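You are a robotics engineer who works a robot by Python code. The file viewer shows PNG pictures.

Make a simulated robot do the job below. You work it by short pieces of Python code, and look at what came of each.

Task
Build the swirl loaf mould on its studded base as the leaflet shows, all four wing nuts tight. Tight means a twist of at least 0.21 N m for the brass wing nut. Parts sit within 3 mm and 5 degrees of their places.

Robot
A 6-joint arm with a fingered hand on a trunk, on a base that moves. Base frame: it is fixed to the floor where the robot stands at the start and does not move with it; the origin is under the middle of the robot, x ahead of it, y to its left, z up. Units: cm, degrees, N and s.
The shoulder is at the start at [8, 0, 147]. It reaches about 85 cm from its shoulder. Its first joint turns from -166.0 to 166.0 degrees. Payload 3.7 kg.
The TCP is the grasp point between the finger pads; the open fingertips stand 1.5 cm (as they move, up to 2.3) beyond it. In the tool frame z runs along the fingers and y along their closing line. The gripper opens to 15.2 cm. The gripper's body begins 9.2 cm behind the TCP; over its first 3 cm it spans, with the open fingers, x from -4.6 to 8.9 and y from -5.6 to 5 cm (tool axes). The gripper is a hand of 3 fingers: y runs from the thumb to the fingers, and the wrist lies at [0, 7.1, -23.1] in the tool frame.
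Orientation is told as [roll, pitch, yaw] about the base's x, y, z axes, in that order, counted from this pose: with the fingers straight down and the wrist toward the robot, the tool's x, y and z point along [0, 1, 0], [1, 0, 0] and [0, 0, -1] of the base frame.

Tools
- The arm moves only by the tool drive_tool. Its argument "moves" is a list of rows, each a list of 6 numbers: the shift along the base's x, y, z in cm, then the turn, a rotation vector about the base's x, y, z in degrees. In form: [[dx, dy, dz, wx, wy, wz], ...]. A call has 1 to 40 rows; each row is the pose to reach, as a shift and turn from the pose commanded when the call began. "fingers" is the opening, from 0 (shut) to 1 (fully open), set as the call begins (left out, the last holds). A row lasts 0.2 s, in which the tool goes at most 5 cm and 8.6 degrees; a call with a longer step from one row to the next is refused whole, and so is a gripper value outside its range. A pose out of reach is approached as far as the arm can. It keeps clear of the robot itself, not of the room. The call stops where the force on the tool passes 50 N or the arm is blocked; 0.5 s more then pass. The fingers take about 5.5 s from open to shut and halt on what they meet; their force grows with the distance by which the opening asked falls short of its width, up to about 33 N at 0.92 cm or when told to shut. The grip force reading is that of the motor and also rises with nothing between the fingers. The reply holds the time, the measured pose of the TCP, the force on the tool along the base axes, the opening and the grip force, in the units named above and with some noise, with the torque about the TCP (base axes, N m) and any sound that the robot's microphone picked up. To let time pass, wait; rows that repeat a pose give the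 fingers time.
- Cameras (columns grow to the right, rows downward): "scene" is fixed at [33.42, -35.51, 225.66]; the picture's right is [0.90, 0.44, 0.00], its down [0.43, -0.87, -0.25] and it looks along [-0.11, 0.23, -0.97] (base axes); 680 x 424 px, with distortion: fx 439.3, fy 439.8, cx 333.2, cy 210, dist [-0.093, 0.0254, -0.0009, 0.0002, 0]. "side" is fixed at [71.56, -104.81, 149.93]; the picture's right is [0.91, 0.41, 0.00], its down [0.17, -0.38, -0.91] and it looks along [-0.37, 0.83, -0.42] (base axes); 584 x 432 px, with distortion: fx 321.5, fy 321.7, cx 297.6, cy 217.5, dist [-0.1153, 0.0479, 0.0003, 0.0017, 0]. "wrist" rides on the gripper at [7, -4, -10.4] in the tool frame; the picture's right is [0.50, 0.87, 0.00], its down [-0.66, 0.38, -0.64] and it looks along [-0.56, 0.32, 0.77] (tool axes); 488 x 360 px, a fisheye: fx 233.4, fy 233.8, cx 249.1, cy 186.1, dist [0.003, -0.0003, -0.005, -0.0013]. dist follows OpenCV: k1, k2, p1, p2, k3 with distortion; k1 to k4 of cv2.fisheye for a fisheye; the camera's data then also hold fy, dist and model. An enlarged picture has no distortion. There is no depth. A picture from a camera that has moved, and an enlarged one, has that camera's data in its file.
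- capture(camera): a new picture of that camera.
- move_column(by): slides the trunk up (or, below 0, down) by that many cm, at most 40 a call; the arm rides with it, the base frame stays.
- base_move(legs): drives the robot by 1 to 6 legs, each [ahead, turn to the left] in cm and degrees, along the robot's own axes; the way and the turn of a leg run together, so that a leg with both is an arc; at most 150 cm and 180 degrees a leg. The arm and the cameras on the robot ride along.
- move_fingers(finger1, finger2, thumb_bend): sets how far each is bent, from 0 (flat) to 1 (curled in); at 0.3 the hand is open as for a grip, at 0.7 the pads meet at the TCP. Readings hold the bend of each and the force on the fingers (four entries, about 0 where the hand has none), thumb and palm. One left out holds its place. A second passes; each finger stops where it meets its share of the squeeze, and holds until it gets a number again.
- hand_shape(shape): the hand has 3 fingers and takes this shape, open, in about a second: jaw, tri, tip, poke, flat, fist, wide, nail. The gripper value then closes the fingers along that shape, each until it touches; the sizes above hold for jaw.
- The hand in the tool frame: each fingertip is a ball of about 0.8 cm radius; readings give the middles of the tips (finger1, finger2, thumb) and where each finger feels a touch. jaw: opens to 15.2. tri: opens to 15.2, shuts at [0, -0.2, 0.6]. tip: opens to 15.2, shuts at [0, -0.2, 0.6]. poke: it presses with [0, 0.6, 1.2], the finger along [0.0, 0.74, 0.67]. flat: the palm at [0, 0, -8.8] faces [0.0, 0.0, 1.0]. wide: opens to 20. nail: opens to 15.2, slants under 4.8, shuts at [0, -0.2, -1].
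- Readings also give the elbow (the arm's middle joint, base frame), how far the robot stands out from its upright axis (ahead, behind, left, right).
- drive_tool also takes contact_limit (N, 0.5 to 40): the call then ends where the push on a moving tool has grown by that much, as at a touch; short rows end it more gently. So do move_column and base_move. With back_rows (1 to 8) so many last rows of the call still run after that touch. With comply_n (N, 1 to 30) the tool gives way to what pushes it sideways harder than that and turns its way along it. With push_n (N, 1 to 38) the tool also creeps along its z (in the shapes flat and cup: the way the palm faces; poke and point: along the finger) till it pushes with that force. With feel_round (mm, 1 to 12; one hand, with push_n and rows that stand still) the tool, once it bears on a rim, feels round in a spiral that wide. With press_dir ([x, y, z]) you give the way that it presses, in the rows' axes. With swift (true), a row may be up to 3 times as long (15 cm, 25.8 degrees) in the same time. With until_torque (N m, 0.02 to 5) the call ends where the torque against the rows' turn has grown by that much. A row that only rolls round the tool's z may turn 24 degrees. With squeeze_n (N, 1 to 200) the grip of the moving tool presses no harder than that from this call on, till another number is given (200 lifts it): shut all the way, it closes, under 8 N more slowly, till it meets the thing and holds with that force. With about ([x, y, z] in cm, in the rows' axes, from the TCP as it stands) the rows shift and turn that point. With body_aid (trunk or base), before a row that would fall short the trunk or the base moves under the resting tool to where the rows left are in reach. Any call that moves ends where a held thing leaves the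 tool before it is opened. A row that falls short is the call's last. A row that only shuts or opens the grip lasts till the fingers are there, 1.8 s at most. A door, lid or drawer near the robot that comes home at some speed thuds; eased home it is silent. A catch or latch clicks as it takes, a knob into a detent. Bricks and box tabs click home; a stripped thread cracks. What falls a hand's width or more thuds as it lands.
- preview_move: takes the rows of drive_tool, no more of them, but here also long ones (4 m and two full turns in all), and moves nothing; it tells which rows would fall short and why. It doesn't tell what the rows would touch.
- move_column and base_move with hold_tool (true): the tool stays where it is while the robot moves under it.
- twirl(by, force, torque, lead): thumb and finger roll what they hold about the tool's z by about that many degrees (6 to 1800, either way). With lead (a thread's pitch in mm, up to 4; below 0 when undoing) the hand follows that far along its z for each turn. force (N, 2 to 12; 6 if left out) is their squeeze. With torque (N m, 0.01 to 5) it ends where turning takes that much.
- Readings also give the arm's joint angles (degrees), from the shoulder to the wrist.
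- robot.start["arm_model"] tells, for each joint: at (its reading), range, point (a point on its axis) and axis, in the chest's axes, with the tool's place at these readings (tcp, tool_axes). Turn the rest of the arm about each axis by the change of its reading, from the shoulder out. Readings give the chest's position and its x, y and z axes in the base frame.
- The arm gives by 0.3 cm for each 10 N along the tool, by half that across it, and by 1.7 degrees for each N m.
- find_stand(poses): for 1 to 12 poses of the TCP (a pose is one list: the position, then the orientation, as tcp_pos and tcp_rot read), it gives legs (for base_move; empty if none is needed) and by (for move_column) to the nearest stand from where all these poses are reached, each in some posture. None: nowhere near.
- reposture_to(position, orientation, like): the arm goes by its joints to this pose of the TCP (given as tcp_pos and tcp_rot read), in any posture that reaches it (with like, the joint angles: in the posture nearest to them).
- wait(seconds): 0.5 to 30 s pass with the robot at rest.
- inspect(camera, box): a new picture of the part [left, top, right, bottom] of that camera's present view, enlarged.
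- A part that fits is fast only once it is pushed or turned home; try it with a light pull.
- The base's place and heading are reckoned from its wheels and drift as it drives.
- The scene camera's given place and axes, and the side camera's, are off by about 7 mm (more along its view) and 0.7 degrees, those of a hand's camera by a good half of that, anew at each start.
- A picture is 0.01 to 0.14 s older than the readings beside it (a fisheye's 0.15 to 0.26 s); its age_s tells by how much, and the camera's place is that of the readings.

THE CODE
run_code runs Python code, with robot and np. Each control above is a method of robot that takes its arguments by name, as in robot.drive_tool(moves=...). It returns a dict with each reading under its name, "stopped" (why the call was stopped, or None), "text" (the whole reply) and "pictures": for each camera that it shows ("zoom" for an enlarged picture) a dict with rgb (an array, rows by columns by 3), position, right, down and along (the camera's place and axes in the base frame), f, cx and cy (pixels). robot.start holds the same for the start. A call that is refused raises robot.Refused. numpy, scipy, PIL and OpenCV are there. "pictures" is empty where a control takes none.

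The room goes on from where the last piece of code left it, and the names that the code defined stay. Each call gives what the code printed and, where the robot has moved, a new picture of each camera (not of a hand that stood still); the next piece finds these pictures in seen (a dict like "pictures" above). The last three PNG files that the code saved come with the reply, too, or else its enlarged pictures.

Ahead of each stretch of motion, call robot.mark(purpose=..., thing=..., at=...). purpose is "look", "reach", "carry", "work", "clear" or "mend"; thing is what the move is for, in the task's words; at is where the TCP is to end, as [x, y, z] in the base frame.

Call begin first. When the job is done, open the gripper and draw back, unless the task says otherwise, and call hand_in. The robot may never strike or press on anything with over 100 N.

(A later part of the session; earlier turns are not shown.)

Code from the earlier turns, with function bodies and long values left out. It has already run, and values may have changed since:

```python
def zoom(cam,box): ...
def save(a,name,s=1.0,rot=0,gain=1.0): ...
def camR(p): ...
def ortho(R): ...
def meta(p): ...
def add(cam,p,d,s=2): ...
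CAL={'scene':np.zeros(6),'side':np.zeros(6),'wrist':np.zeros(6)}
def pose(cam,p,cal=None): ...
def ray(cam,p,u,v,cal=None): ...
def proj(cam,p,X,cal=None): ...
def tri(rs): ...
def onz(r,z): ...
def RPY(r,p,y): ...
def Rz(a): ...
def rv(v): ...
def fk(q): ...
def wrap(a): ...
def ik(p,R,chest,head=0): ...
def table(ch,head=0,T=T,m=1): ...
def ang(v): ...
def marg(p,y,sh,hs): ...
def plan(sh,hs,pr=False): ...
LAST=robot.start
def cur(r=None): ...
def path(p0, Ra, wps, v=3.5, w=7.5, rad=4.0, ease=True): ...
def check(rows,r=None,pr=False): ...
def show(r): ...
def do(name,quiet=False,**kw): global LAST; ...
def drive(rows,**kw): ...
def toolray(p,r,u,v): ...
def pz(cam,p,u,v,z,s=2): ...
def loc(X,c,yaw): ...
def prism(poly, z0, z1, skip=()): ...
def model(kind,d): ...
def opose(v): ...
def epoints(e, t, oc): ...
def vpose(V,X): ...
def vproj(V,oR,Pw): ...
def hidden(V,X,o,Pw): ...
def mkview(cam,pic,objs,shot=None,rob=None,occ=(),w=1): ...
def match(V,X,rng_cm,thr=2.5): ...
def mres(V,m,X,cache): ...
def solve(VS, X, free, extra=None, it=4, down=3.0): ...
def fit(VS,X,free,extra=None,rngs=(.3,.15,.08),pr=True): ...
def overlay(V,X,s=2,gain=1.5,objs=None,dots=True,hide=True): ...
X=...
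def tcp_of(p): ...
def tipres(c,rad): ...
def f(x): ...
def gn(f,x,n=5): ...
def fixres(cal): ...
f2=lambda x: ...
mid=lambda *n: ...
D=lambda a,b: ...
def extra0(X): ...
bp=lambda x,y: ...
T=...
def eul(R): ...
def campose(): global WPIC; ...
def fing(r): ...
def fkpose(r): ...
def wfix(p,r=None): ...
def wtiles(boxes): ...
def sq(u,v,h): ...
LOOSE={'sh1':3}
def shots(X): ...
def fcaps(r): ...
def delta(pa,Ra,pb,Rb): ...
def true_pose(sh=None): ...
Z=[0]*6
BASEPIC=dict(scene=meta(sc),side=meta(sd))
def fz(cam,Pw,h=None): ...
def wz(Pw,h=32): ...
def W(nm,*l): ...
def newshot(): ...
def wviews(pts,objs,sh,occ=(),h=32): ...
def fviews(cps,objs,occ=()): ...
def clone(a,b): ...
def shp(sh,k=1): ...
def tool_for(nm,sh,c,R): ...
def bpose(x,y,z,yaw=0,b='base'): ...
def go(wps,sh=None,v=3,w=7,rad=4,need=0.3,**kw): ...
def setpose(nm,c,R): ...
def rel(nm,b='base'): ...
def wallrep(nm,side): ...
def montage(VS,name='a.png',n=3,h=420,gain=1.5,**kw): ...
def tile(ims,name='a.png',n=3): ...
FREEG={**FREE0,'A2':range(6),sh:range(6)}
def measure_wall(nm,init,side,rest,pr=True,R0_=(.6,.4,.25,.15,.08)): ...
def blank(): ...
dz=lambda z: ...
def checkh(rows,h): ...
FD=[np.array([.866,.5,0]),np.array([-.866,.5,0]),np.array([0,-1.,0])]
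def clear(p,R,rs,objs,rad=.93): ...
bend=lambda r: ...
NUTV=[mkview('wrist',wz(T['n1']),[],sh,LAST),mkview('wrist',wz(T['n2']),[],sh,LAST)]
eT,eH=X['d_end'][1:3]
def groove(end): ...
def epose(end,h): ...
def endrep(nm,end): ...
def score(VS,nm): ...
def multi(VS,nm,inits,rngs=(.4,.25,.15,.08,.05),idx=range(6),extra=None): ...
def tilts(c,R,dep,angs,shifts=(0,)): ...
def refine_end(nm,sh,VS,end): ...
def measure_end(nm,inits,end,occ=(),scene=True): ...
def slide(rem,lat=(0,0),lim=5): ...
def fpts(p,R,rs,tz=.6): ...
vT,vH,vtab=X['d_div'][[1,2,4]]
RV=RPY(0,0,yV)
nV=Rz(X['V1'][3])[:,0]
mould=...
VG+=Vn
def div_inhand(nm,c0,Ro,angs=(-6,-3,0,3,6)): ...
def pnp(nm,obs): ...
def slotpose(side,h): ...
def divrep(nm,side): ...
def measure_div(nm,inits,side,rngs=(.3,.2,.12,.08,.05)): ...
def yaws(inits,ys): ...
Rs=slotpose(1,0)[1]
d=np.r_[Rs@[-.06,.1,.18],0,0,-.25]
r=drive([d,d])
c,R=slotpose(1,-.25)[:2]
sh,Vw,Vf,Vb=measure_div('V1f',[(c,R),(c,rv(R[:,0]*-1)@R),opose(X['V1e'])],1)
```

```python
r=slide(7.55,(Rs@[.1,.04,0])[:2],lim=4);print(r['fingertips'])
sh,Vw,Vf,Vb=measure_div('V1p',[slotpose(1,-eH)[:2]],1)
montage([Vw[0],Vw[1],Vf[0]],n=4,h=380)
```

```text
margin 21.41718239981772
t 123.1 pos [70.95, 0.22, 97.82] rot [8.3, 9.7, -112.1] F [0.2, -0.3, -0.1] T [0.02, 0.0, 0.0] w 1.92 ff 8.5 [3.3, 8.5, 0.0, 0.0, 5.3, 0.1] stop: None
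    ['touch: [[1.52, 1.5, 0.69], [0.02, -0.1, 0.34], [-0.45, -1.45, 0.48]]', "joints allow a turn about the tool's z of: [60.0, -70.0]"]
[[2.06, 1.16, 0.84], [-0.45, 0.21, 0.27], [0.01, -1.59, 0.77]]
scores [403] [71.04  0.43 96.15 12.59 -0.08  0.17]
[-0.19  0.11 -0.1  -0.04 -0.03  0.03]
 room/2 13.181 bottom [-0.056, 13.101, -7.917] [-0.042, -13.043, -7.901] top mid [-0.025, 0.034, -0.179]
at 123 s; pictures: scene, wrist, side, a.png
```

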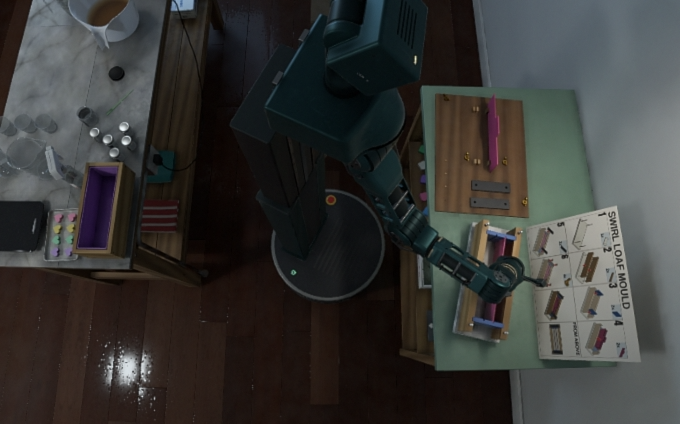

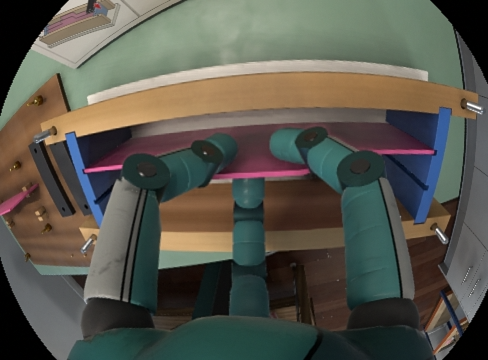

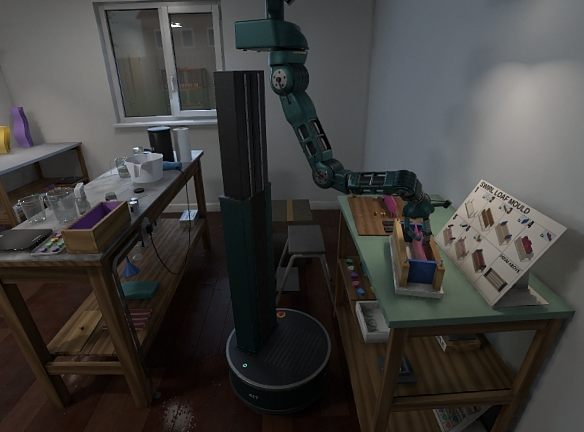

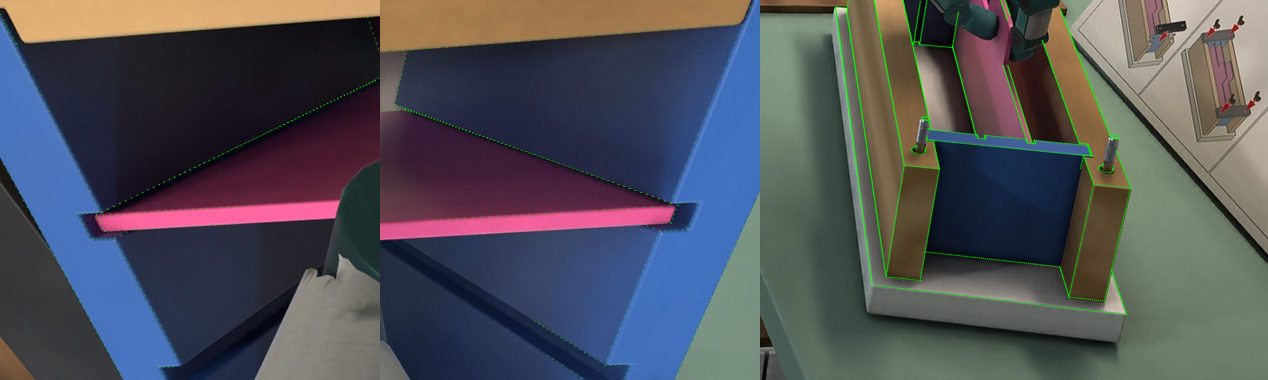

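```python
p_,R_=cur()
for tl in (-5,0,5):
  for dep in (1.0,1.3):
    c,R,_=slotpose(-1,-eH);print(tl,dep,clear(c+R@[.15,0,vtab-dep+.6],rv(R[:,1]*tl)@RPY(0,0,12.6-120),[1.6,.9,1.6],['V1p']))
robot.mark(purpose='clear',thing='first divider',at=list(p_+[0,0,4]))
r=drive([Z],fingers=fing(2.5))
g1=W('V2a',0,0,vtab-1.15)+.2*nV+[0,0,.6];g2=W('V2a',0,0,-vH)+[0,0,vH+vtab-1.15+.6]+.12*nV;print(g1,g2,clear(g2,RV,[2.5]*3,['V2a']))
robot.mark(purpose='reach',thing='second divider',at=list(g2))
rows=path(p_,R_,[(p_+[0,0,5],R_),(g2+[1,-4,5.5],RV),(g2+[0,0,2.8],RV)],v=4,w=8,rad=2.5);m=check(rows);print(len(rows),m,ik(g2,RV,np.array(LAST['chest position']))[0])
if m>1:
    r=drive(rows)
    sh=newshot()
    Vb=wviews([W('V2a',0,12,-1),W('V2a',0,-12,-1),W('V2a',0,0,2),W('P1',0,0,0),W('V2a',0,12,-7),W('V2a',0,-12,-7)],['V2a','P1','P2'],sh)
    fit(Vb,X,{sh:range(6)},shp(sh,1),rngs=(.3,.2,.12,.08));montage(Vb[:4],n=4,h=300)
```

```text
-5 1.0 {'V1p': [0.31, 2.4, 0.32]}
-5 1.3 {'V1p': [0.22, 2.4, 0.22]}
0 1.0 {'V1p': [0.2, 2.46, 0.2]}
0 1.3 {'V1p': [0.08, 2.46, 0.08]}
5 1.0 {'V1p': [0.07, 2.51, 0.07]}
5 1.3 {'V1p': [-0.06, 2.51, -0.06]}
t 124.5 pos [70.93, 0.26, 97.71] rot [8.3, 9.7, -112.1] F [-0.1, 0.4, -0.3] T [-0.01, 0.04, 0.02] w 3.45 ff 0.1 [0.4, 0.0, 0.0, 0.1, 0.0, 0.0] stop: None
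    ['mean force: [0.18, -0.02, 0.2]', "joints allow a turn about the tool's z of: [60.0, -70.0]"]
[53.21 47.42 96.62] [53.53 47.56 96.63] {'V2a': [0.71, 0.88, 0.72]}
16 25.2195378923642 (np.float64(28.28154686465666), array([-53.06,  39.78,   0.  ,  49.36,  22.39, -54.99, 143.72]))
t 128.3 pos [53.56, 47.36, 99.48] rot [0.2, 0.0, -98.0] F [-0.5, -0.5, -0.5] T [-0.01, -0.01, 0.03] w 3.23 ff 0.1 [0.0, 0.1, 0.1, 0.0, 0.0, 0.0] stop: None
    ["joints allow a turn about the tool's z of: [20.0, -50.0]"]
sh31 [-0.061, 0.078, -0.021, -0.111, 0.074, 0.057] +- [0.018, 0.019, 0.009, 0.029, 0.048, 0.021]
[('wr', 72, 0.32), ('wr', 162, 0.32), ('wr', 21, 0.25), ('wr', 239, 0.33), ('wr', 91, 0.3), ('wr', 98, 0.17)]
at 128 s; pictures: scene, wrist, side, a.png
```

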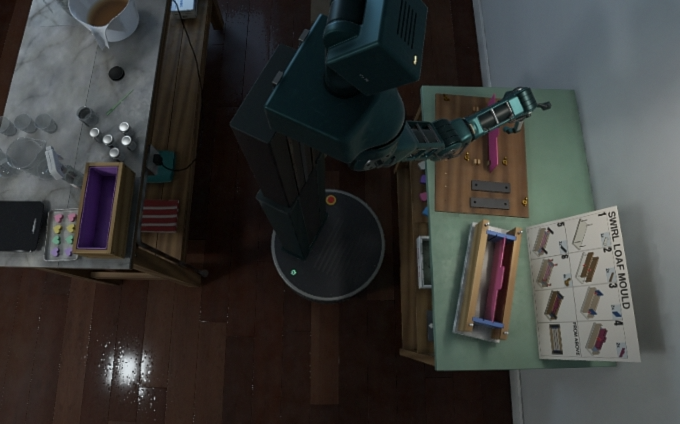

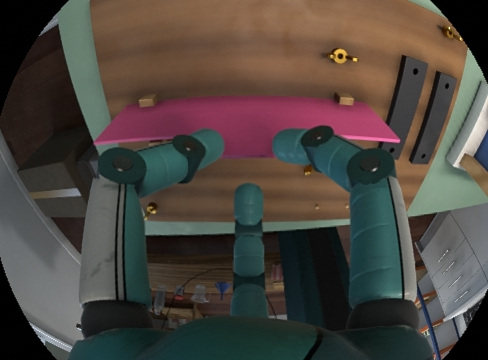

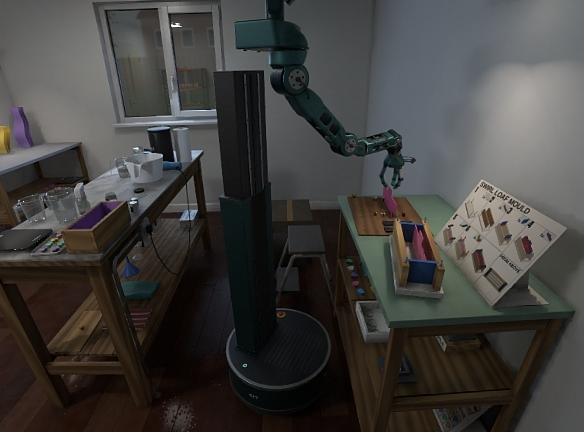

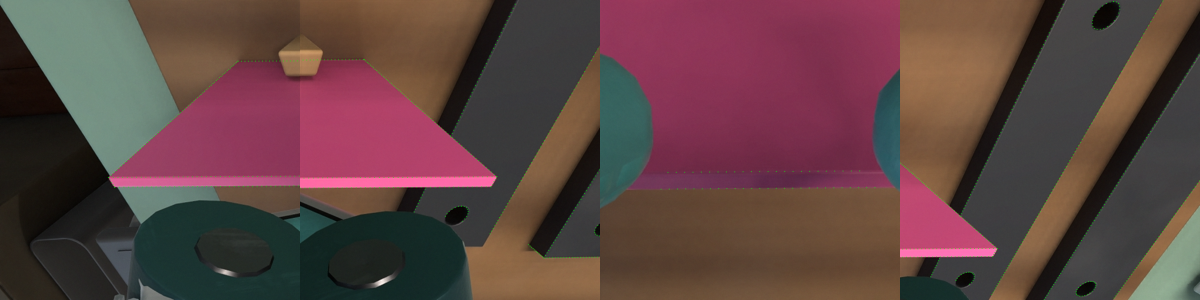

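```python
NUTV+=[mkview('wrist',wz(T[k]),[],sh,LAST) for k in ('n3','n4','n1')]
VG+=Vb;FREEG[sh]=range(6);LOOSE[sh]=1.5
g2=g2-.05*nV
r=go([(g2+[0,0,2],RV),(g2,RV)],sh,v=1.2,rad=.4)
r=do('move_fingers',finger1=bend(1.75),thumb_bend=bend(1.75),finger2=0.718);print(r['fingertips'],r['bend'])
if r['finger forces'][1]>3:
    robot.mark(purpose='carry',thing='second divider',at=list(bpose(-1.35,0,9.7)[0]))
    p_,R_=cur()
    rows=path(p_,R_,[(p_+[0,0,9],R_)],v=1.8);print(check(rows));r=drive(rows);print(r['fingertips'])
    p_,R_=cur();sh,Vw,Vf=div_inhand('V2b',p_+[0,0,-.6-1.5]-.1*nV,Rz(22.1));montage([Vw[0],Vw[1],Vw[3]]+Vf,n=4,h=350)
else: blank()
```

```text
rows 4 margin 25.7
t 129.6 pos [53.36, 47.68, 96.63] rot [0.2, 0.0, -98.1] F [0.0, -0.3, -0.3] T [-0.02, 0.02, 0.03] w 3.23 ff 0.1 [0.1, 0.0, 0.1, 0.1, 0.0, 0.0] stop: None
    ["joints allow a turn about the tool's z of: [20.0, -30.0]"]
t 130.9 pos [53.43, 47.77, 96.55] rot [0.2, 0.0, -98.0] F [0.6, -1.0, -0.6] T [0.02, -0.01, 0.02] w 1.67 ff 5.1 [2.2, 4.5, 0.0, 0.0, 2.4, 0.1] stop: None
    ['mean force: [0.07, -0.27, 0.07]', 'touch: [[1.03, 1.34, 0.61], [-0.03, 0.0, 0.49], [-0.57, -1.48, 0.58]]']
[[1.62, 0.89, 0.62], [-0.59, 0.36, 0.48], [-0.06, -1.71, 0.65]] [0.65, 0.71, 0.65]
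20.510285487048662
t 132.8 pos [53.55, 47.75, 105.48] rot [0.3, 0.0, -98.1] F [-0.7, -0.2, -1.3] T [0.01, -0.01, 0.01] w 1.64 ff 5.0 [2.3, 4.8, 0.0, 0.0, 2.6, 0.0] stop: None
    ['touch: [[0.91, 1.25, 0.6], [0.01, -0.05, 0.57], [-0.63, -1.36, 0.57]]', "joints allow a turn about the tool's z of: [10.0, -60.0]"]
[[1.52, 0.84, 0.72], [-0.59, 0.36, 0.48], [-0.05, -1.9, 0.71]]
scores [466, 463, 251, 211, 186] [ 53.43  47.61 103.25  22.28  -2.11   4.61]
at 133 s; pictures: scene, wrist, side, a.png
```

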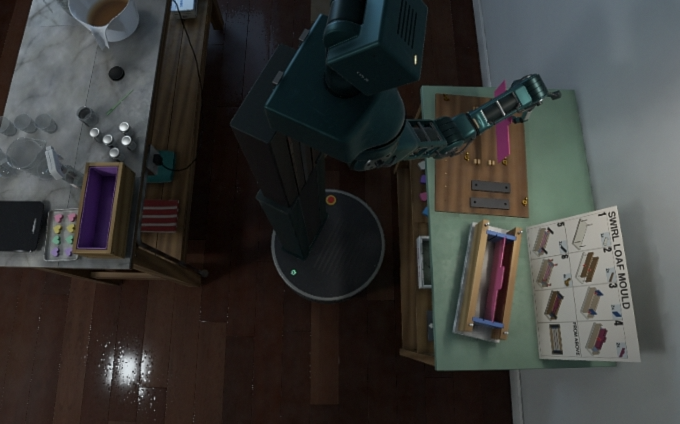

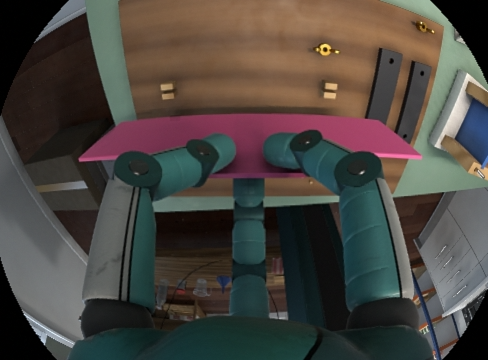

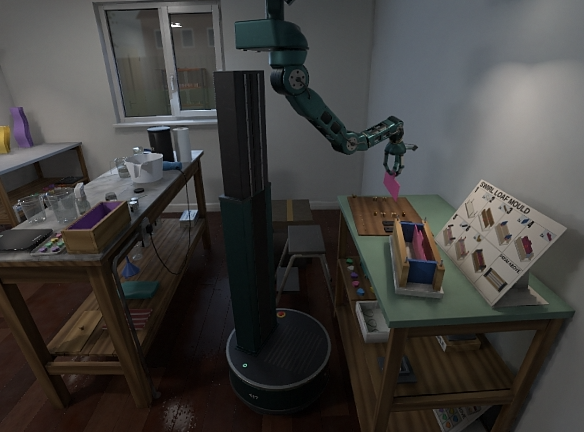

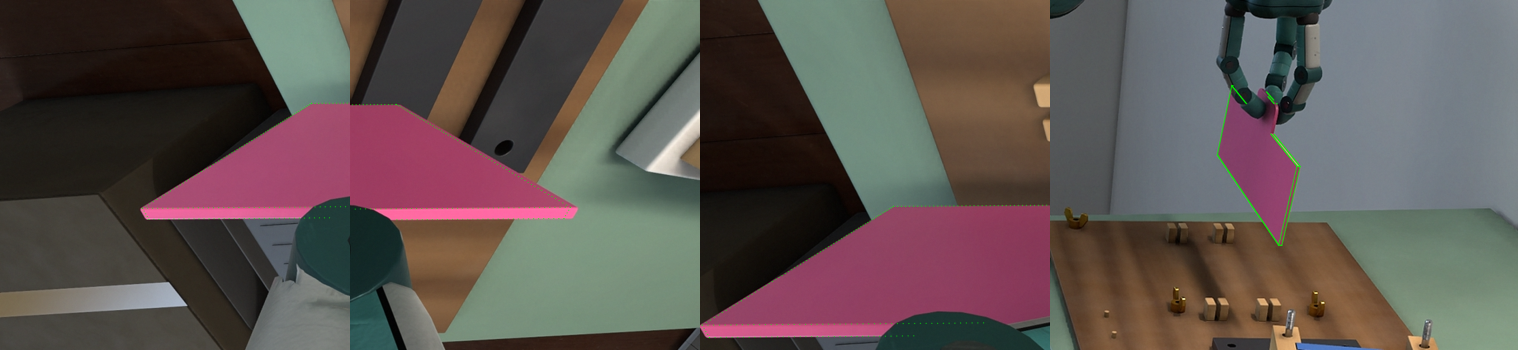

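```python
MOULD=['base1','Ap','Bp','E1p','E2p','V1p'];Vm=mould(('Ap','Bp','E1p','E2p','V1p'))
tg=tool_for('V2b',sh,*slotpose(-1,.55)[:2]);tg=(tg[0]+[.1,-.1,0],tg[1]);p_,R_=true_pose(sh)
rows=path(p_,R_,[(p_+[1.5,-6,4.7],R_),(tg[0]+[0,0,3.4],tg[1]),tg],v=2.4,w=4,rad=2.5);m=check(rows);print(len(rows),m)
if m>1:
    r=drive(list(rows)+[rows[-1]]*3);print(r['fingertips'])
    sh,Vw,Vf,Vb=measure_div('V2c',tilts(*slotpose(-1,.55)[:2],-1.3,(0,1.5,-1.5)),-1)
    montage([Vw[3],Vw[4],Vf[0]],n=4,h=380)
```

```text
[69.78  0.15 88.3  12.46  0.    0.  ]
Ap [5.098, -0.085, 8.017] -179.99 [ 0.02 -0.01]
Bp [-5.324, -0.066, 8.023] 0.09 [ 0.03 -0.03]
E1p [-0.101, -13.37, 8.0] 89.88 [-0.01  0.12]
E2p [-0.131, 13.381, 8.002] -90.2 [0.02 0.15]
V1p [1.32, 0.083, 7.576] 0.38 [-0.63 -0.76]
25 5.851309645001152
t 138.4 pos [68.37, -0.38, 106.87] rot [4.5, 2.7, -107.9] F [0.3, -0.1, -0.5] T [0.01, -0.02, 0.01] w 1.65 ff 4.9 [2.3, 4.7, 0.1, 0.0, 2.5, 0.0] stop: None
    ['mean force: [0.01, 0.41, -0.82]', 'touch: [[1.01, 1.32, 0.56], [0.0, -0.02, 0.6], [-0.64, -1.53, 0.61]]', "joints allow a turn about the tool's z of: [60.0, -20.0]"]
[[1.52, 0.84, 0.72], [-0.59, 0.36, 0.48], [-0.05, -1.9, 0.71]]
scores [493, 492, 492] [ 68.4   -0.38 104.7   12.35  -0.3    1.09]
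[-0.09  0.12 -0.06  0.1  -0.08 -0.06]
 room/2 13.188 bottom [-0.059, 12.853, 0.643] [-0.133, -13.29, 0.662] top mid [0.061, -0.214, 8.382]
at 138 s; pictures: scene, wrist, side, a.png
```

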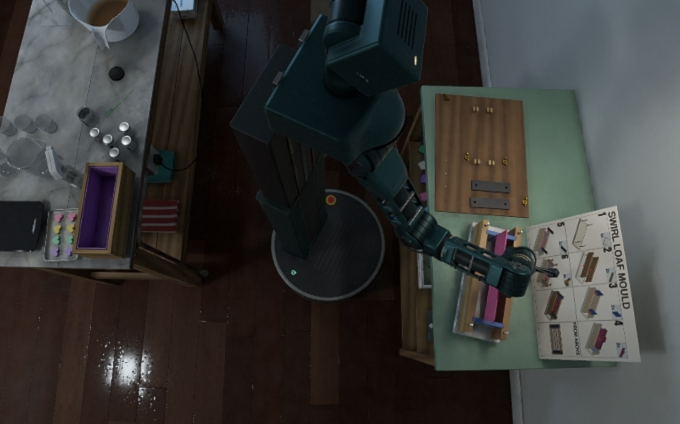

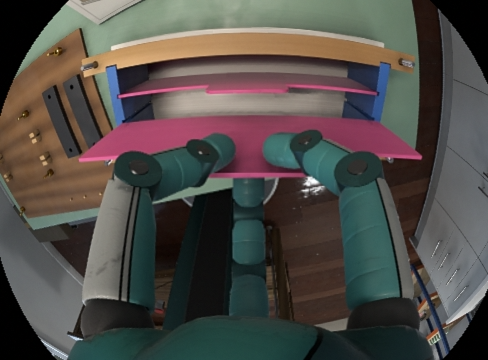

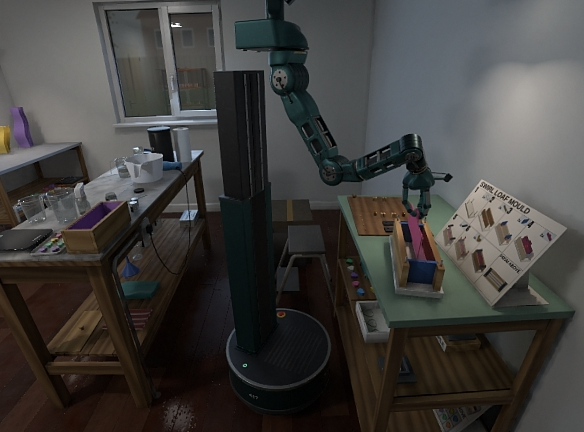

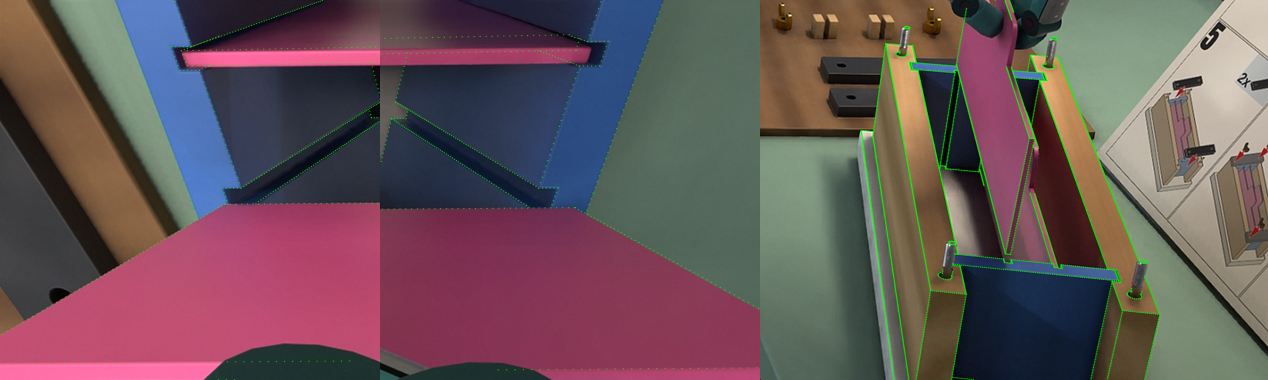

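```python
setpose('V1p',*slotpose(1,-eH)[:2])
d=delta(*true_pose(sh),*tool_for('V2c',sh,*slotpose(-1,.2)[:2]));print(d)
r=drive([d*.5,d,d]);print(r['fingertips'])
sh,Vw,Vf,Vb=measure_div('V2d',tilts(*slotpose(-1,.2)[:2],-1.3,(0,1.2,-1.2)),-1)
montage([Vw[3],Vw[4]],n=4,h=380)
```

```text
[-0.15  0.18 -0.45  0.29 -1.12  0.16]
t 139.2 pos [68.21, -0.06, 106.49] rot [5.4, 3.5, -107.8] F [-0.8, -0.5, -0.4] T [0.02, -0.02, -0.01] w 1.65 ff 5.0 [2.3, 4.8, 0.0, 0.1, 2.4, 0.1] stop: None
    ['touch: [[0.99, 1.34, 0.56], [0.0, 0.02, 0.57], [-0.65, -1.43, 0.62]]', "joints allow a turn about the tool's z of: [60.0, -20.0]"]
[[1.52, 0.84, 0.72], [-0.59, 0.36, 0.48], [-0.05, -1.9, 0.71]]
scores [501, 500, 177] [ 68.18  -0.13 104.27  12.38   0.02   1.07]
[-0.05  0.11 -0.11 -0.14  0.39  0.08]
 room/2 13.19 bottom [-0.221, 13.185, 0.303] [-0.317, -12.958, 0.186] top mid [-0.129, 0.078, 7.973]
at 139 s; pictures: scene, wrist, side, a.png
```

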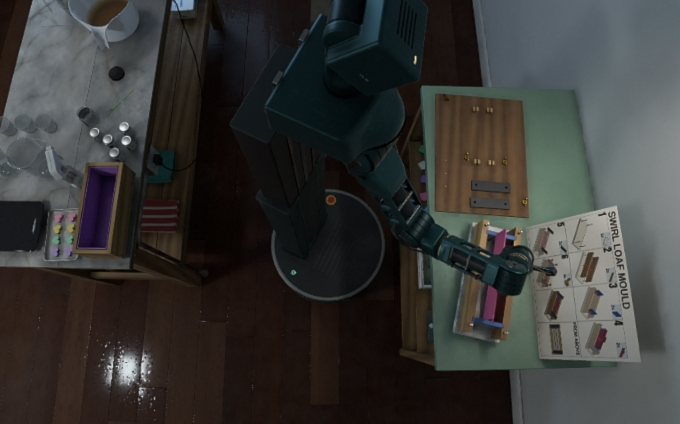

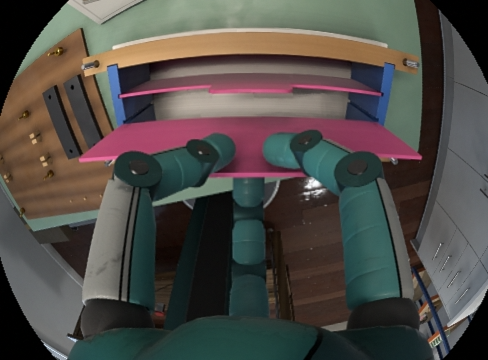

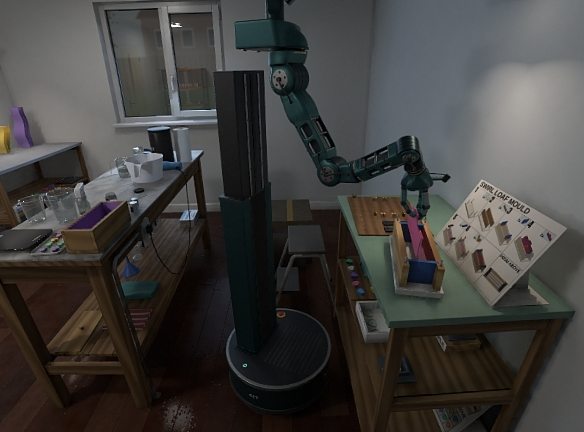

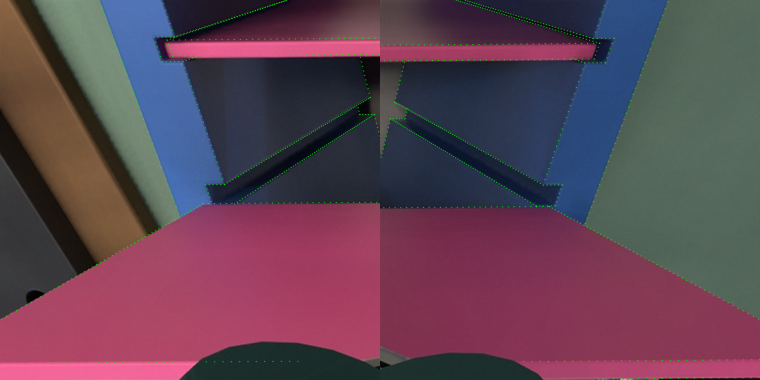

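```python
Rs=slotpose(-1,0)[1]
d=np.r_[Rs@[.2,-.09,0],0,0,.2]
r=drive([d*.5,d,d,d,d]);print(r['fingertips'])
sh,Vw,Vf,Vb=measure_div('V2e',tilts(*slotpose(-1,.2)[:2],vH,(0,1.0,2)),-1)
montage([Vw[3],Vw[4]],n=4,h=380)
```

```text
t 140.3 pos [68.48, -0.15, 106.32] rot [5.3, 3.6, -107.3] F [0.3, -0.5, 0.2] T [-0.02, 0.02, -0.01] w 1.65 ff 5.2 [2.3, 4.8, 0.0, 0.0, 2.5, 0.0] stop: None
    ['mean force: [0.06, 0.2, -0.57]', 'touch: [[1.03, 1.32, 0.66], [0.01, 0.03, 0.52], [-0.53, -1.51, 0.61]]', "joints allow a turn about the tool's z of: [60.0, -20.0]"]
[[1.52, 0.84, 0.72], [-0.59, 0.36, 0.48], [-0.05, -1.9, 0.71]]
scores [523, 520, 512] [ 68.43  -0.11 104.1   12.92   0.35   0.13]
[-0.19  0.14 -0.03  0.04 -0.07  0.08]
 room/2 13.186 bottom [0.04, 13.147, 0.163] [0.188, -12.996, 0.006] top mid [0.115, 0.029, 7.815]
at 140 s; pictures: scene, wrist, side, a.png
```

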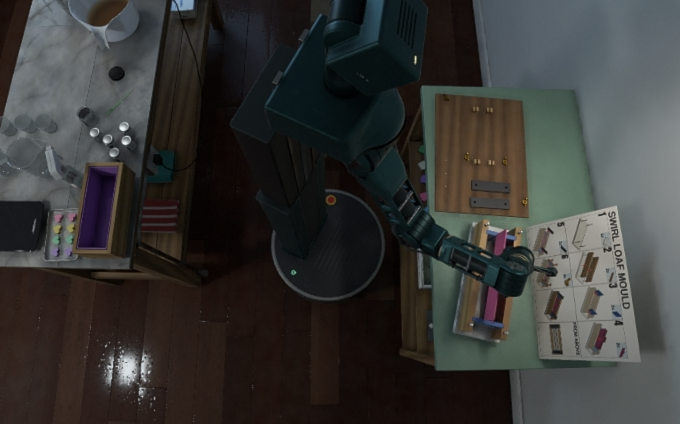

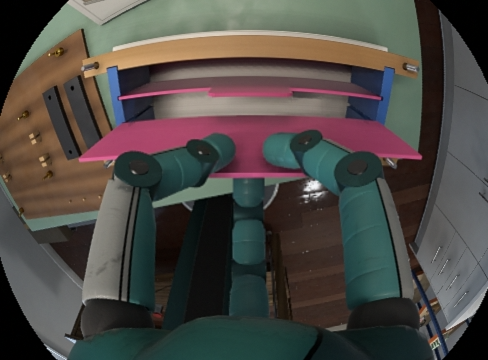

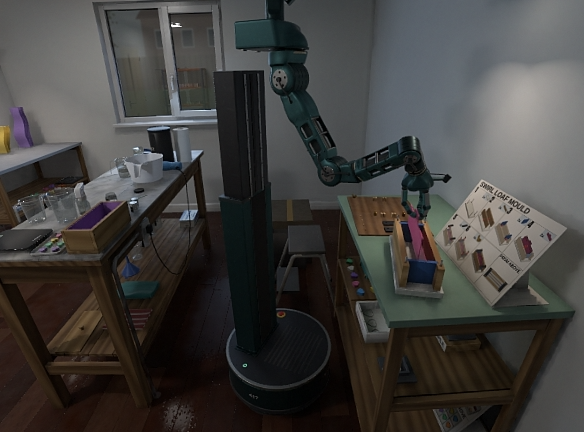

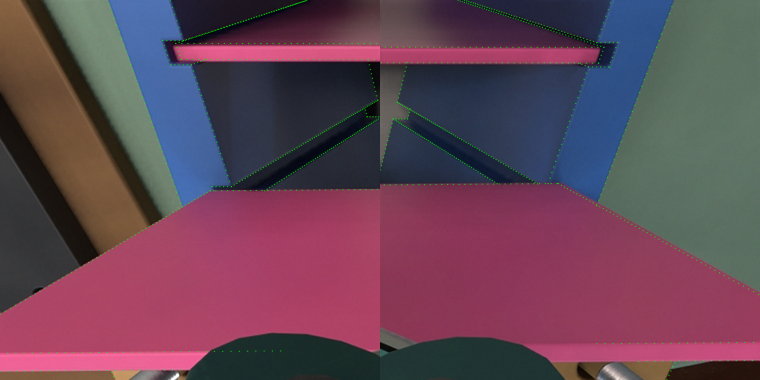

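```python
rows=[np.r_[Rs@[x,-.06,z],0,0,-.3] for x,z in ((-.08,-.02),(-.13,-.12),(-.15,-.25),(-.11,-.4),(-.11,-.5))]
r=drive(rows,contact_limit=3);print(r['fingertips'])
c,R=slotpose(-1,-.4)[:2]
sh,Vw,Vf,Vb=measure_div('V2f',[(c,R),(c,rv(R[:,0]*1.5)@R),(c,rv(R[:,0]*-1.5)@R),slotpose(-1,0)[:2]],-1)
montage([Vw[3],Vw[4]],n=4,h=380)
```

```text
t 141.6 pos [68.22, -0.35, 105.82] rot [5.3, 3.6, -107.9] F [0.7, 0.1, -0.2] T [0.0, 0.02, 0.03] w 1.65 ff 4.8 [2.4, 4.9, 0.1, 0.1, 2.5, 0.0] stop: None
    ['touch: [[0.99, 1.34, 0.58], [-0.02, 0.03, 0.51], [-0.5, -1.43, 0.64]]', "joints allow a turn about the tool's z of: [60.0, -20.0]"]
[[1.52, 0.84, 0.72], [-0.59, 0.36, 0.48], [-0.05, -1.9, 0.71]]
scores [530, 530, 439, 346] [ 68.28  -0.32 103.7   12.47   0.42  -0.07]
[-0.1   0.14  0.07 -0.   -0.16 -0.05]
 room/2 13.182 bottom [-0.017, 12.991, -0.228] [-0.078, -13.152, -0.401] top mid [-0.07, -0.132, 7.416]
at 142 s; pictures: scene, wrist, side, a.png
```

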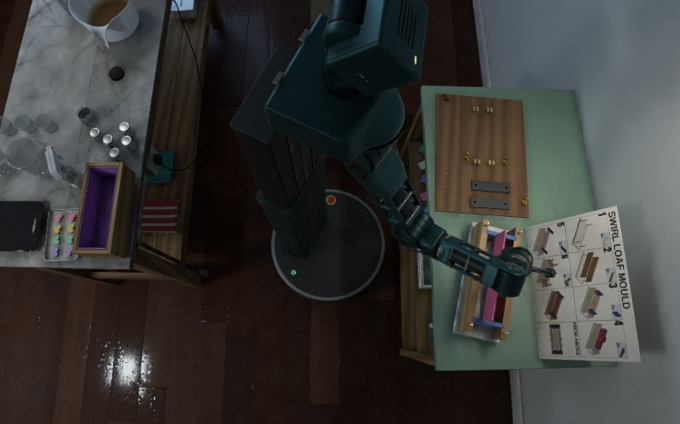

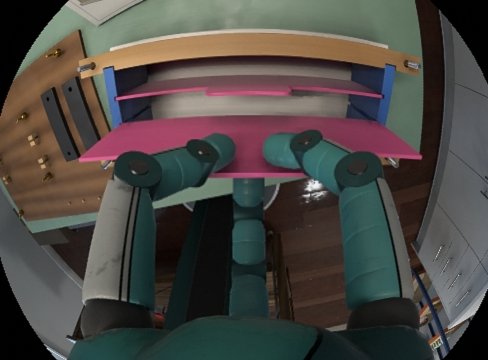

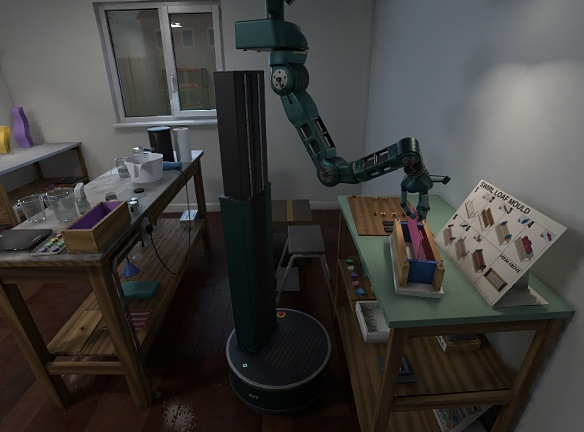

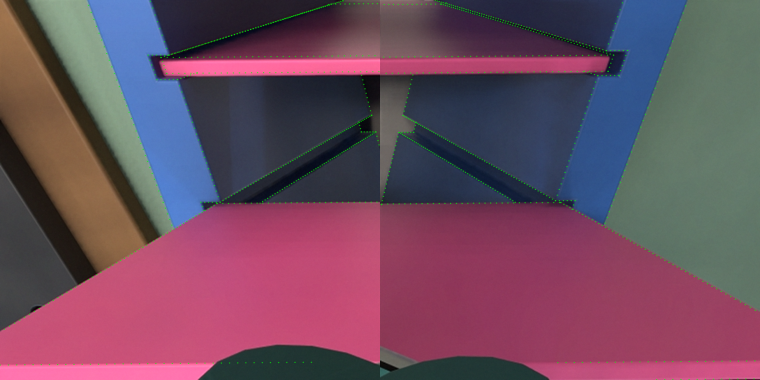

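```python
r=slide(7.62,(Rs@[.05,.1,0])[:2],lim=4);print(r['fingertips'])
sh,Vw,Vf,Vb=measure_div('V2p',[slotpose(-1,-eH)[:2]],-1)
ims=[]
for V in NUTV[:4]: ims.append(np.clip(V['pic']['rgb']*1.8,0,255).astype(np.uint8))
tile(ims,'a.png',4)
for k in CAL: CAL[k]=X['cam_'+k]
ims=[]
for k in ('n1','n2','n3','n4'):
    u,v=proj('side',BASEPIC['side'],T[k]);p=zoom('side',[u-12,v-10,u+12,v+8]);ims.append(np.clip(p['rgb']*2.2,0,255).astype(np.uint8));print(p['f'])
tile(ims,'b.png',4)
```

```text
margin 12.513639645419246
t 145.4 pos [68.13, -0.15, 98.31] rot [5.4, 3.6, -107.9] F [-1.0, -0.3, 2.6] T [0.01, -0.02, 0.0] w 1.66 ff 5.4 [2.6, 5.4, 0.0, 0.0, 2.7, 0.0] stop: None
    ['touch: [[0.98, 1.32, 0.61], [0.04, 0.0, 0.63], [-0.59, -1.37, 0.53]]', "joints allow a turn about the tool's z of: [60.0, -40.0]"]
[[1.52, 0.84, 0.72], [-0.59, 0.36, 0.48], [-0.05, -1.9, 0.71]]
scores [414] [68.28 -0.25 96.03 12.5   0.09 -0.03]
[-0.    0.09 -0.11  0.15 -0.03  0.03]
 room/2 13.192 bottom [-0.032, 13.022, -7.958] [-0.063, -13.121, -7.992] top mid [-0.05, -0.06, -0.245]
4650.3
4650.3
4650.3
4650.3
at 145 s; pictures: scene, wrist, side, a.png, b.png
```

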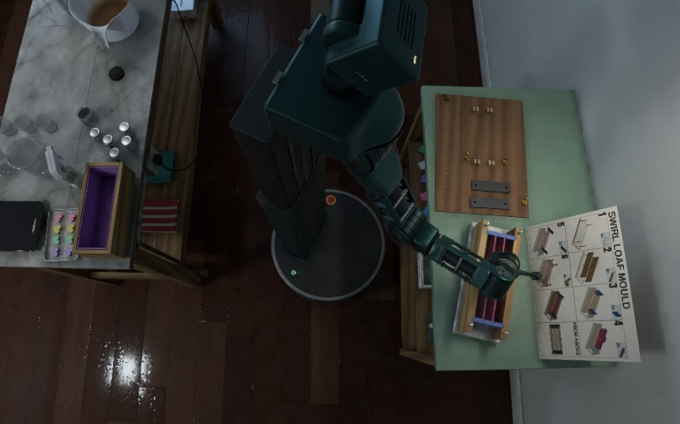

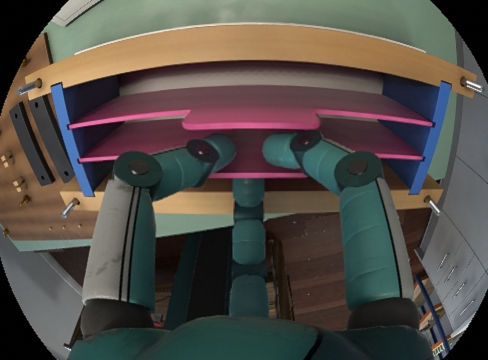

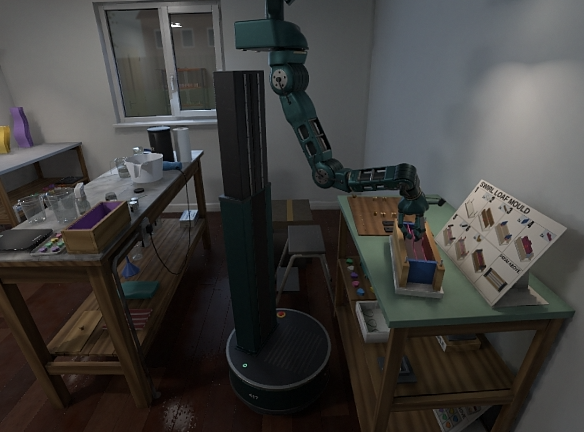

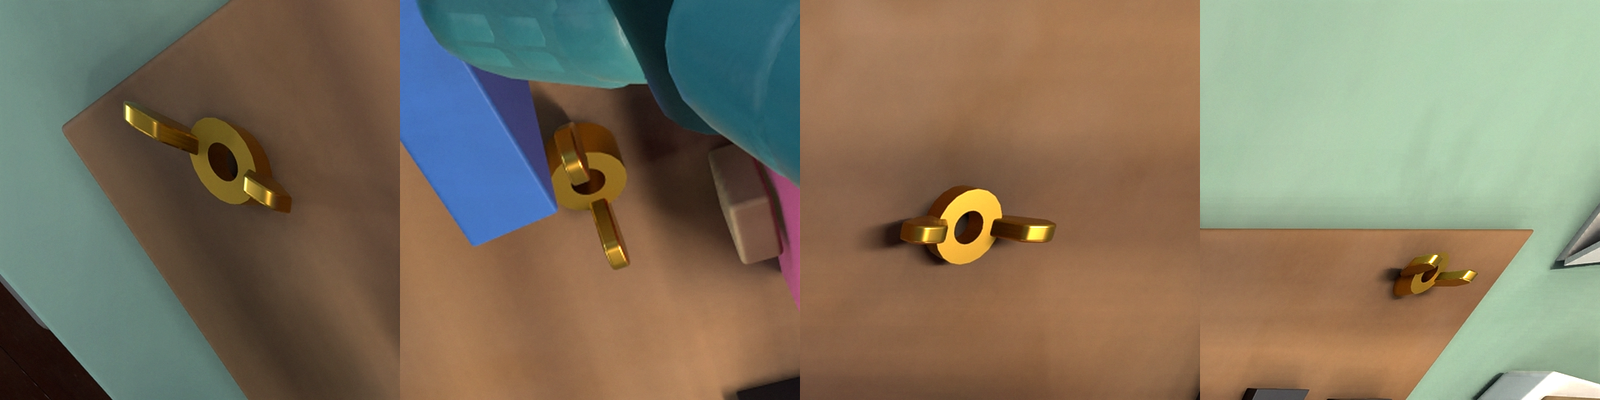

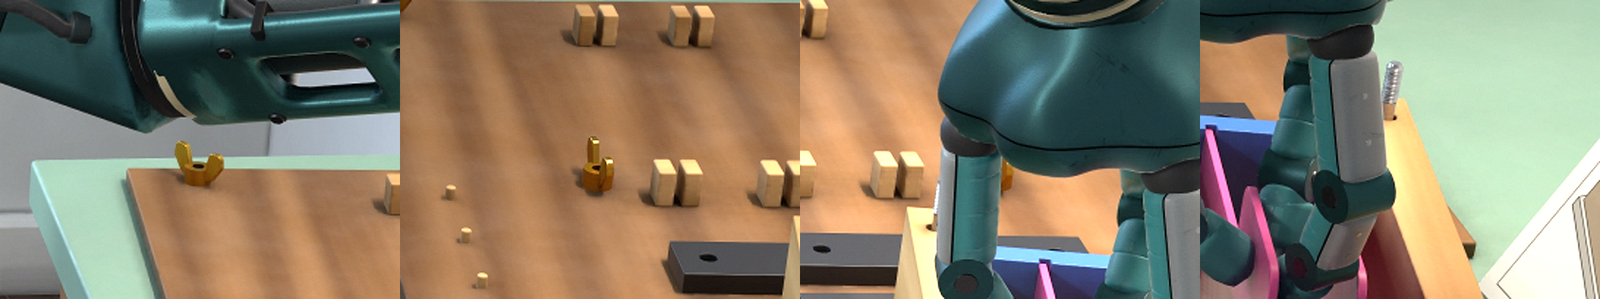

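```python
p_,R_=cur()
robot.mark(purpose='clear',thing='second divider',at=list(p_+[0,0,4]))
r=drive([np.r_[Rs@[.06,0,.05],0,0,0]],fingers=fing(2.15))
r=drive([dz(.5),dz(1.5),dz(3),dz(4)]) if False else r
def strap_grip(nm):
    R=RPY(0,0,X[nm][3]-150);return X[nm][:3]-.78*(R@FD[0])+[0,0,-X['d_strap'][2]+.85+.6],R
gP,RP=strap_grip('P2');print(gP,eul(RP),clear(gP,RP,[4.1]*3,['P1','P2','Ap','Bp','base1']),r['fingertips'])
blank()
```

```text
t 146.8 pos [68.31, -0.08, 98.11] rot [5.3, 3.6, -107.9] F [0.0, -0.4, 0.6] T [0.02, 0.02, -0.03] w 2.64 ff 0.1 [0.1, 0.0, 0.0, 0.0, 0.0, 0.0] stop: None
    ["joints allow a turn about the tool's z of: [60.0, -40.0]"]
[61.59 25.63 88.17] [   0.      0.   -127.28] {'P1': [6.63, 0.44, 0.26], 'P2': [0.71, 0.22, 0.22], 'Ap': [5.51, 14.18, 11.87], 'Bp': [3.6, 10.12, 12.24], 'base1': [2.63, 9.19, 10.45]} [[1.95, 1.14, 0.49], [-1.86, 1.18, 0.51], [-0.01, -2.22, 0.62]]
at 147 s; pictures: scene, wrist, side, a.png
```

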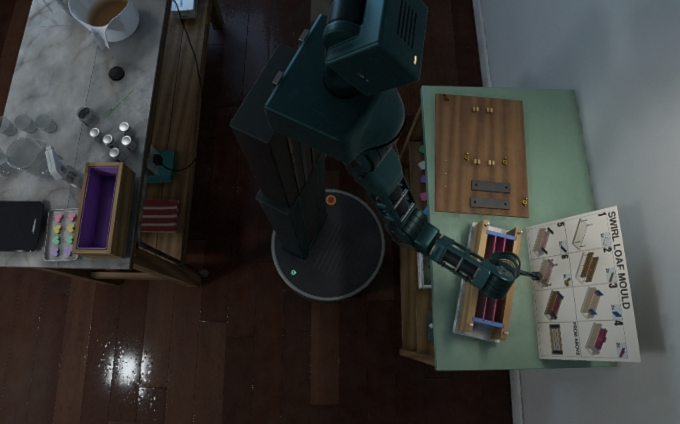

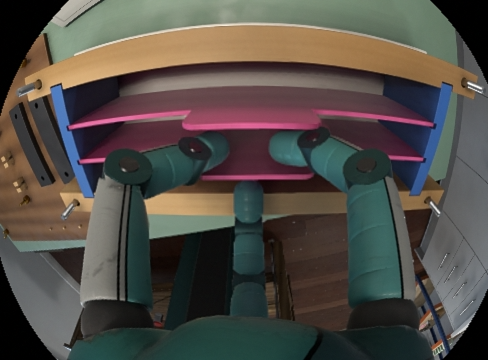

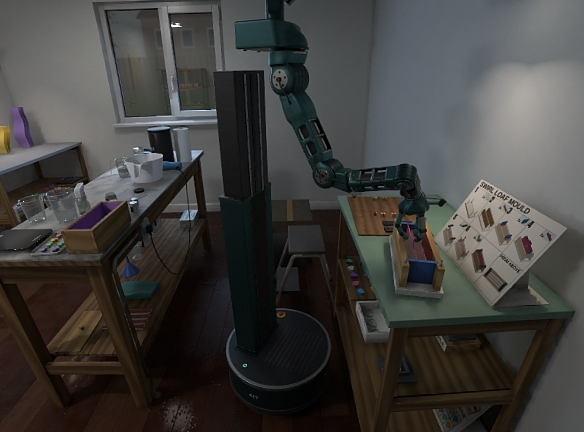

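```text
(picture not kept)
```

```python
r=drive([dz(.8),dz(2.2),dz(3.5)])
p_,R_=cur()
robot.mark(purpose='reach',thing='first strap',at=list(gP))
r=go([(p_+[-1,4,1.5],RPY(0,0,-110)),(gP+[0,0,14],RP),(gP+[0,0,2.8],RP)],v=4,w=8,rad=4,fingers=fing(4.1))
setpose('V1p',*slotpose(1,-eH)[:2])
sh=newshot()
Vb=wviews([W('P2',5,0,0),W('P2',-5,0,0),W('P1',5,0,0),W('P2',0,0,0),W('base1',5,17,2)],['P1','P2','base1','Ap','Bp'],sh)
fit(Vb,X,{sh:range(6)},shp(sh,1),rngs=(.3,.2,.12,.08));montage(Vb[:4],n=4,h=300)
NUTV+=[mkview('wrist',p,[],sh,LAST) for p in [wz(T[k]) for k in ('n4','n3')] if p]
```

```text
t 147.8 pos [68.33, 0.01, 101.81] rot [5.3, 3.6, -107.9] F [0.4, -0.6, 0.1] T [0.02, 0.01, 0.0] w 2.57 ff 0.1 [0.0, 0.0, 0.0, 0.0, 0.0, 0.0] stop: None
    ["joints allow a turn about the tool's z of: [60.0, -30.0]"]
rows 11 margin 14.7
t 150.4 pos [61.71, 25.42, 90.88] rot [0.2, -0.4, -127.0] F [-0.3, 1.2, 0.4] T [-0.02, 0.0, -0.03] w 6.35 ff 0.1 [0.0, 0.0, 0.0, 0.1, 0.0, 0.0] stop: None
    ["joints allow a turn about the tool's z of: [10.0, -90.0]"]
sh38 [-0.164, 0.067, 0.503, -0.024, 0.181, 0.06] +- [0.02, 0.03, 0.015, 0.106, 0.078, 0.04]
[('wr', 55, 0.94), ('wr', 62, 0.49), ('wr', 51, 0.99), ('wr', 25, 0.92), ('wr', 44, 1.06)]
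at 150 s; pictures: scene, wrist, side, a.png
```

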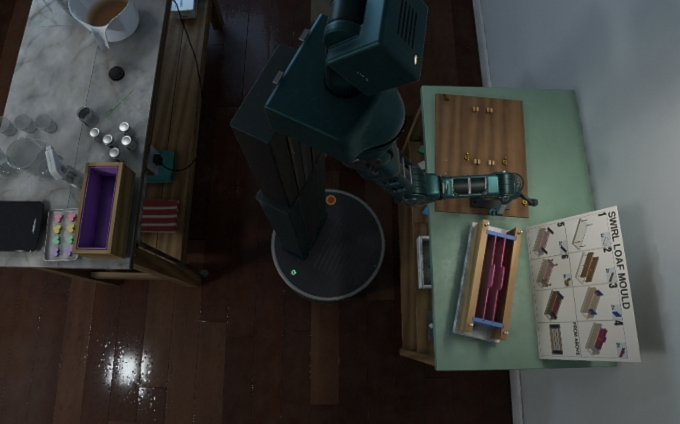

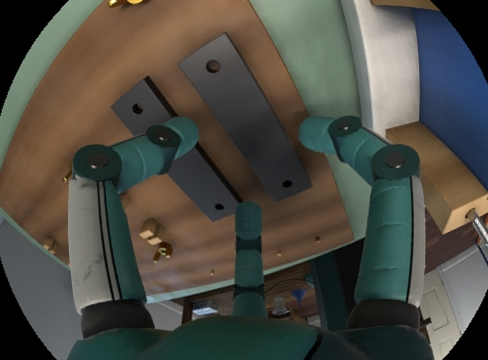

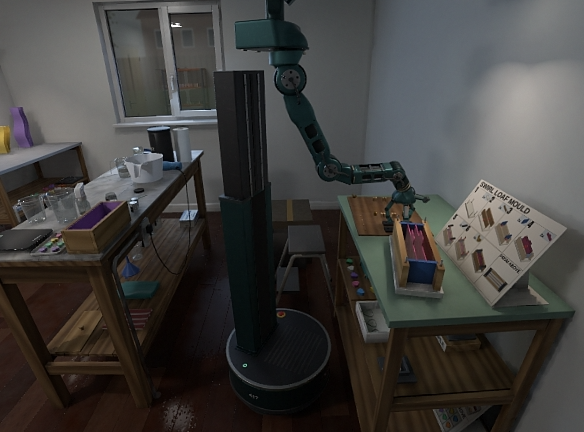

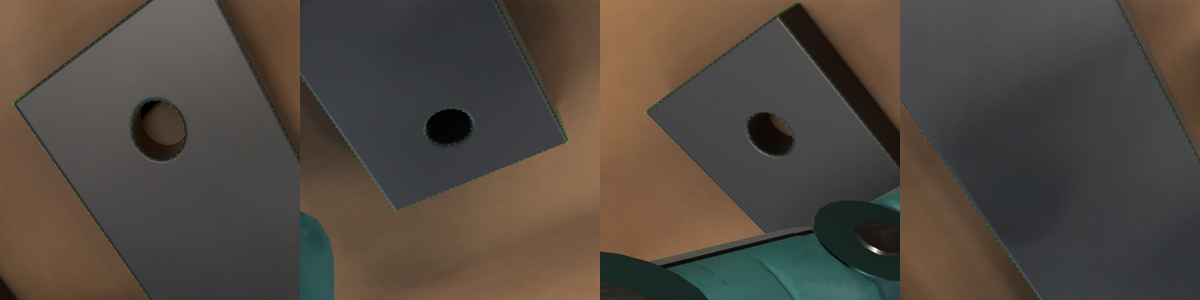

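```python
p_,R_=cur();p_=p_+[-.08,.08,0]
d=delta(p_,R_,gP+[0,0,1.4],RP)
rows=[d*.5,d]+[d+dz(-z) for z in (.5,.95,1.2,1.35,1.5,1.62)]
r=drive(rows,contact_limit=2.5);print(r['fingertips'])
r=do('move_fingers',finger1=bend(2.75),thumb_bend=bend(3.3),finger2=bend(3.3));print(r['fingertips'],r['bend'])
campose();tile([np.clip(wz(W('P2',0,0,0),70)['rgb']*1.8,0,255).astype(np.uint8)])
```

```text
t 152.5 pos [61.56, 25.56, 88.57] rot [-0.1, -0.2, -127.5] F [0.1, -0.5, -0.2] T [-0.01, -0.03, 0.03] w 6.42 ff 0.0 [0.5, 0.0, 0.0, 0.0, 0.0, 0.0] stop: stopped in row 7: the force on the tool changed by as much as was asked; the commanded pose now lies on the row's line, as far along as the tool got
    ['touch: [[3.57, 1.91, 1.67], -, -]', "joints allow a turn about the tool's z of: [10.0, -80.0]", "stopped in row 7: the force on the tool changed by as much as was asked; the commanded pose now lies on the row's line, as far along as the tool got"]
[[3.44, 1.94, 0.6], [-3.59, 2.01, 0.64], [0.03, -4.06, 0.6]]
t 153.7 pos [61.45, 25.56, 88.53] rot [0.0, -0.2, -127.5] F [0.2, -1.5, 3.2] T [-0.08, -0.04, 0.02] w 3.93 ff 5.2 [6.4, 1.4, 0.1, 0.0, 2.1, 0.1] stop: None
    ['mean force: [0.05, -0.55, 1.64]', 'touch: [[2.42, 1.32, 1.22], [-2.16, 2.01, 0.69], [0.62, -2.87, 0.73]]']
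[[2.66, 1.6, 0.68], [-2.81, 1.59, 0.59], [-0.04, -3.21, 0.59]] [0.58, 0.57, 0.58]
at 154 s; pictures: scene, wrist, side, a.png
```

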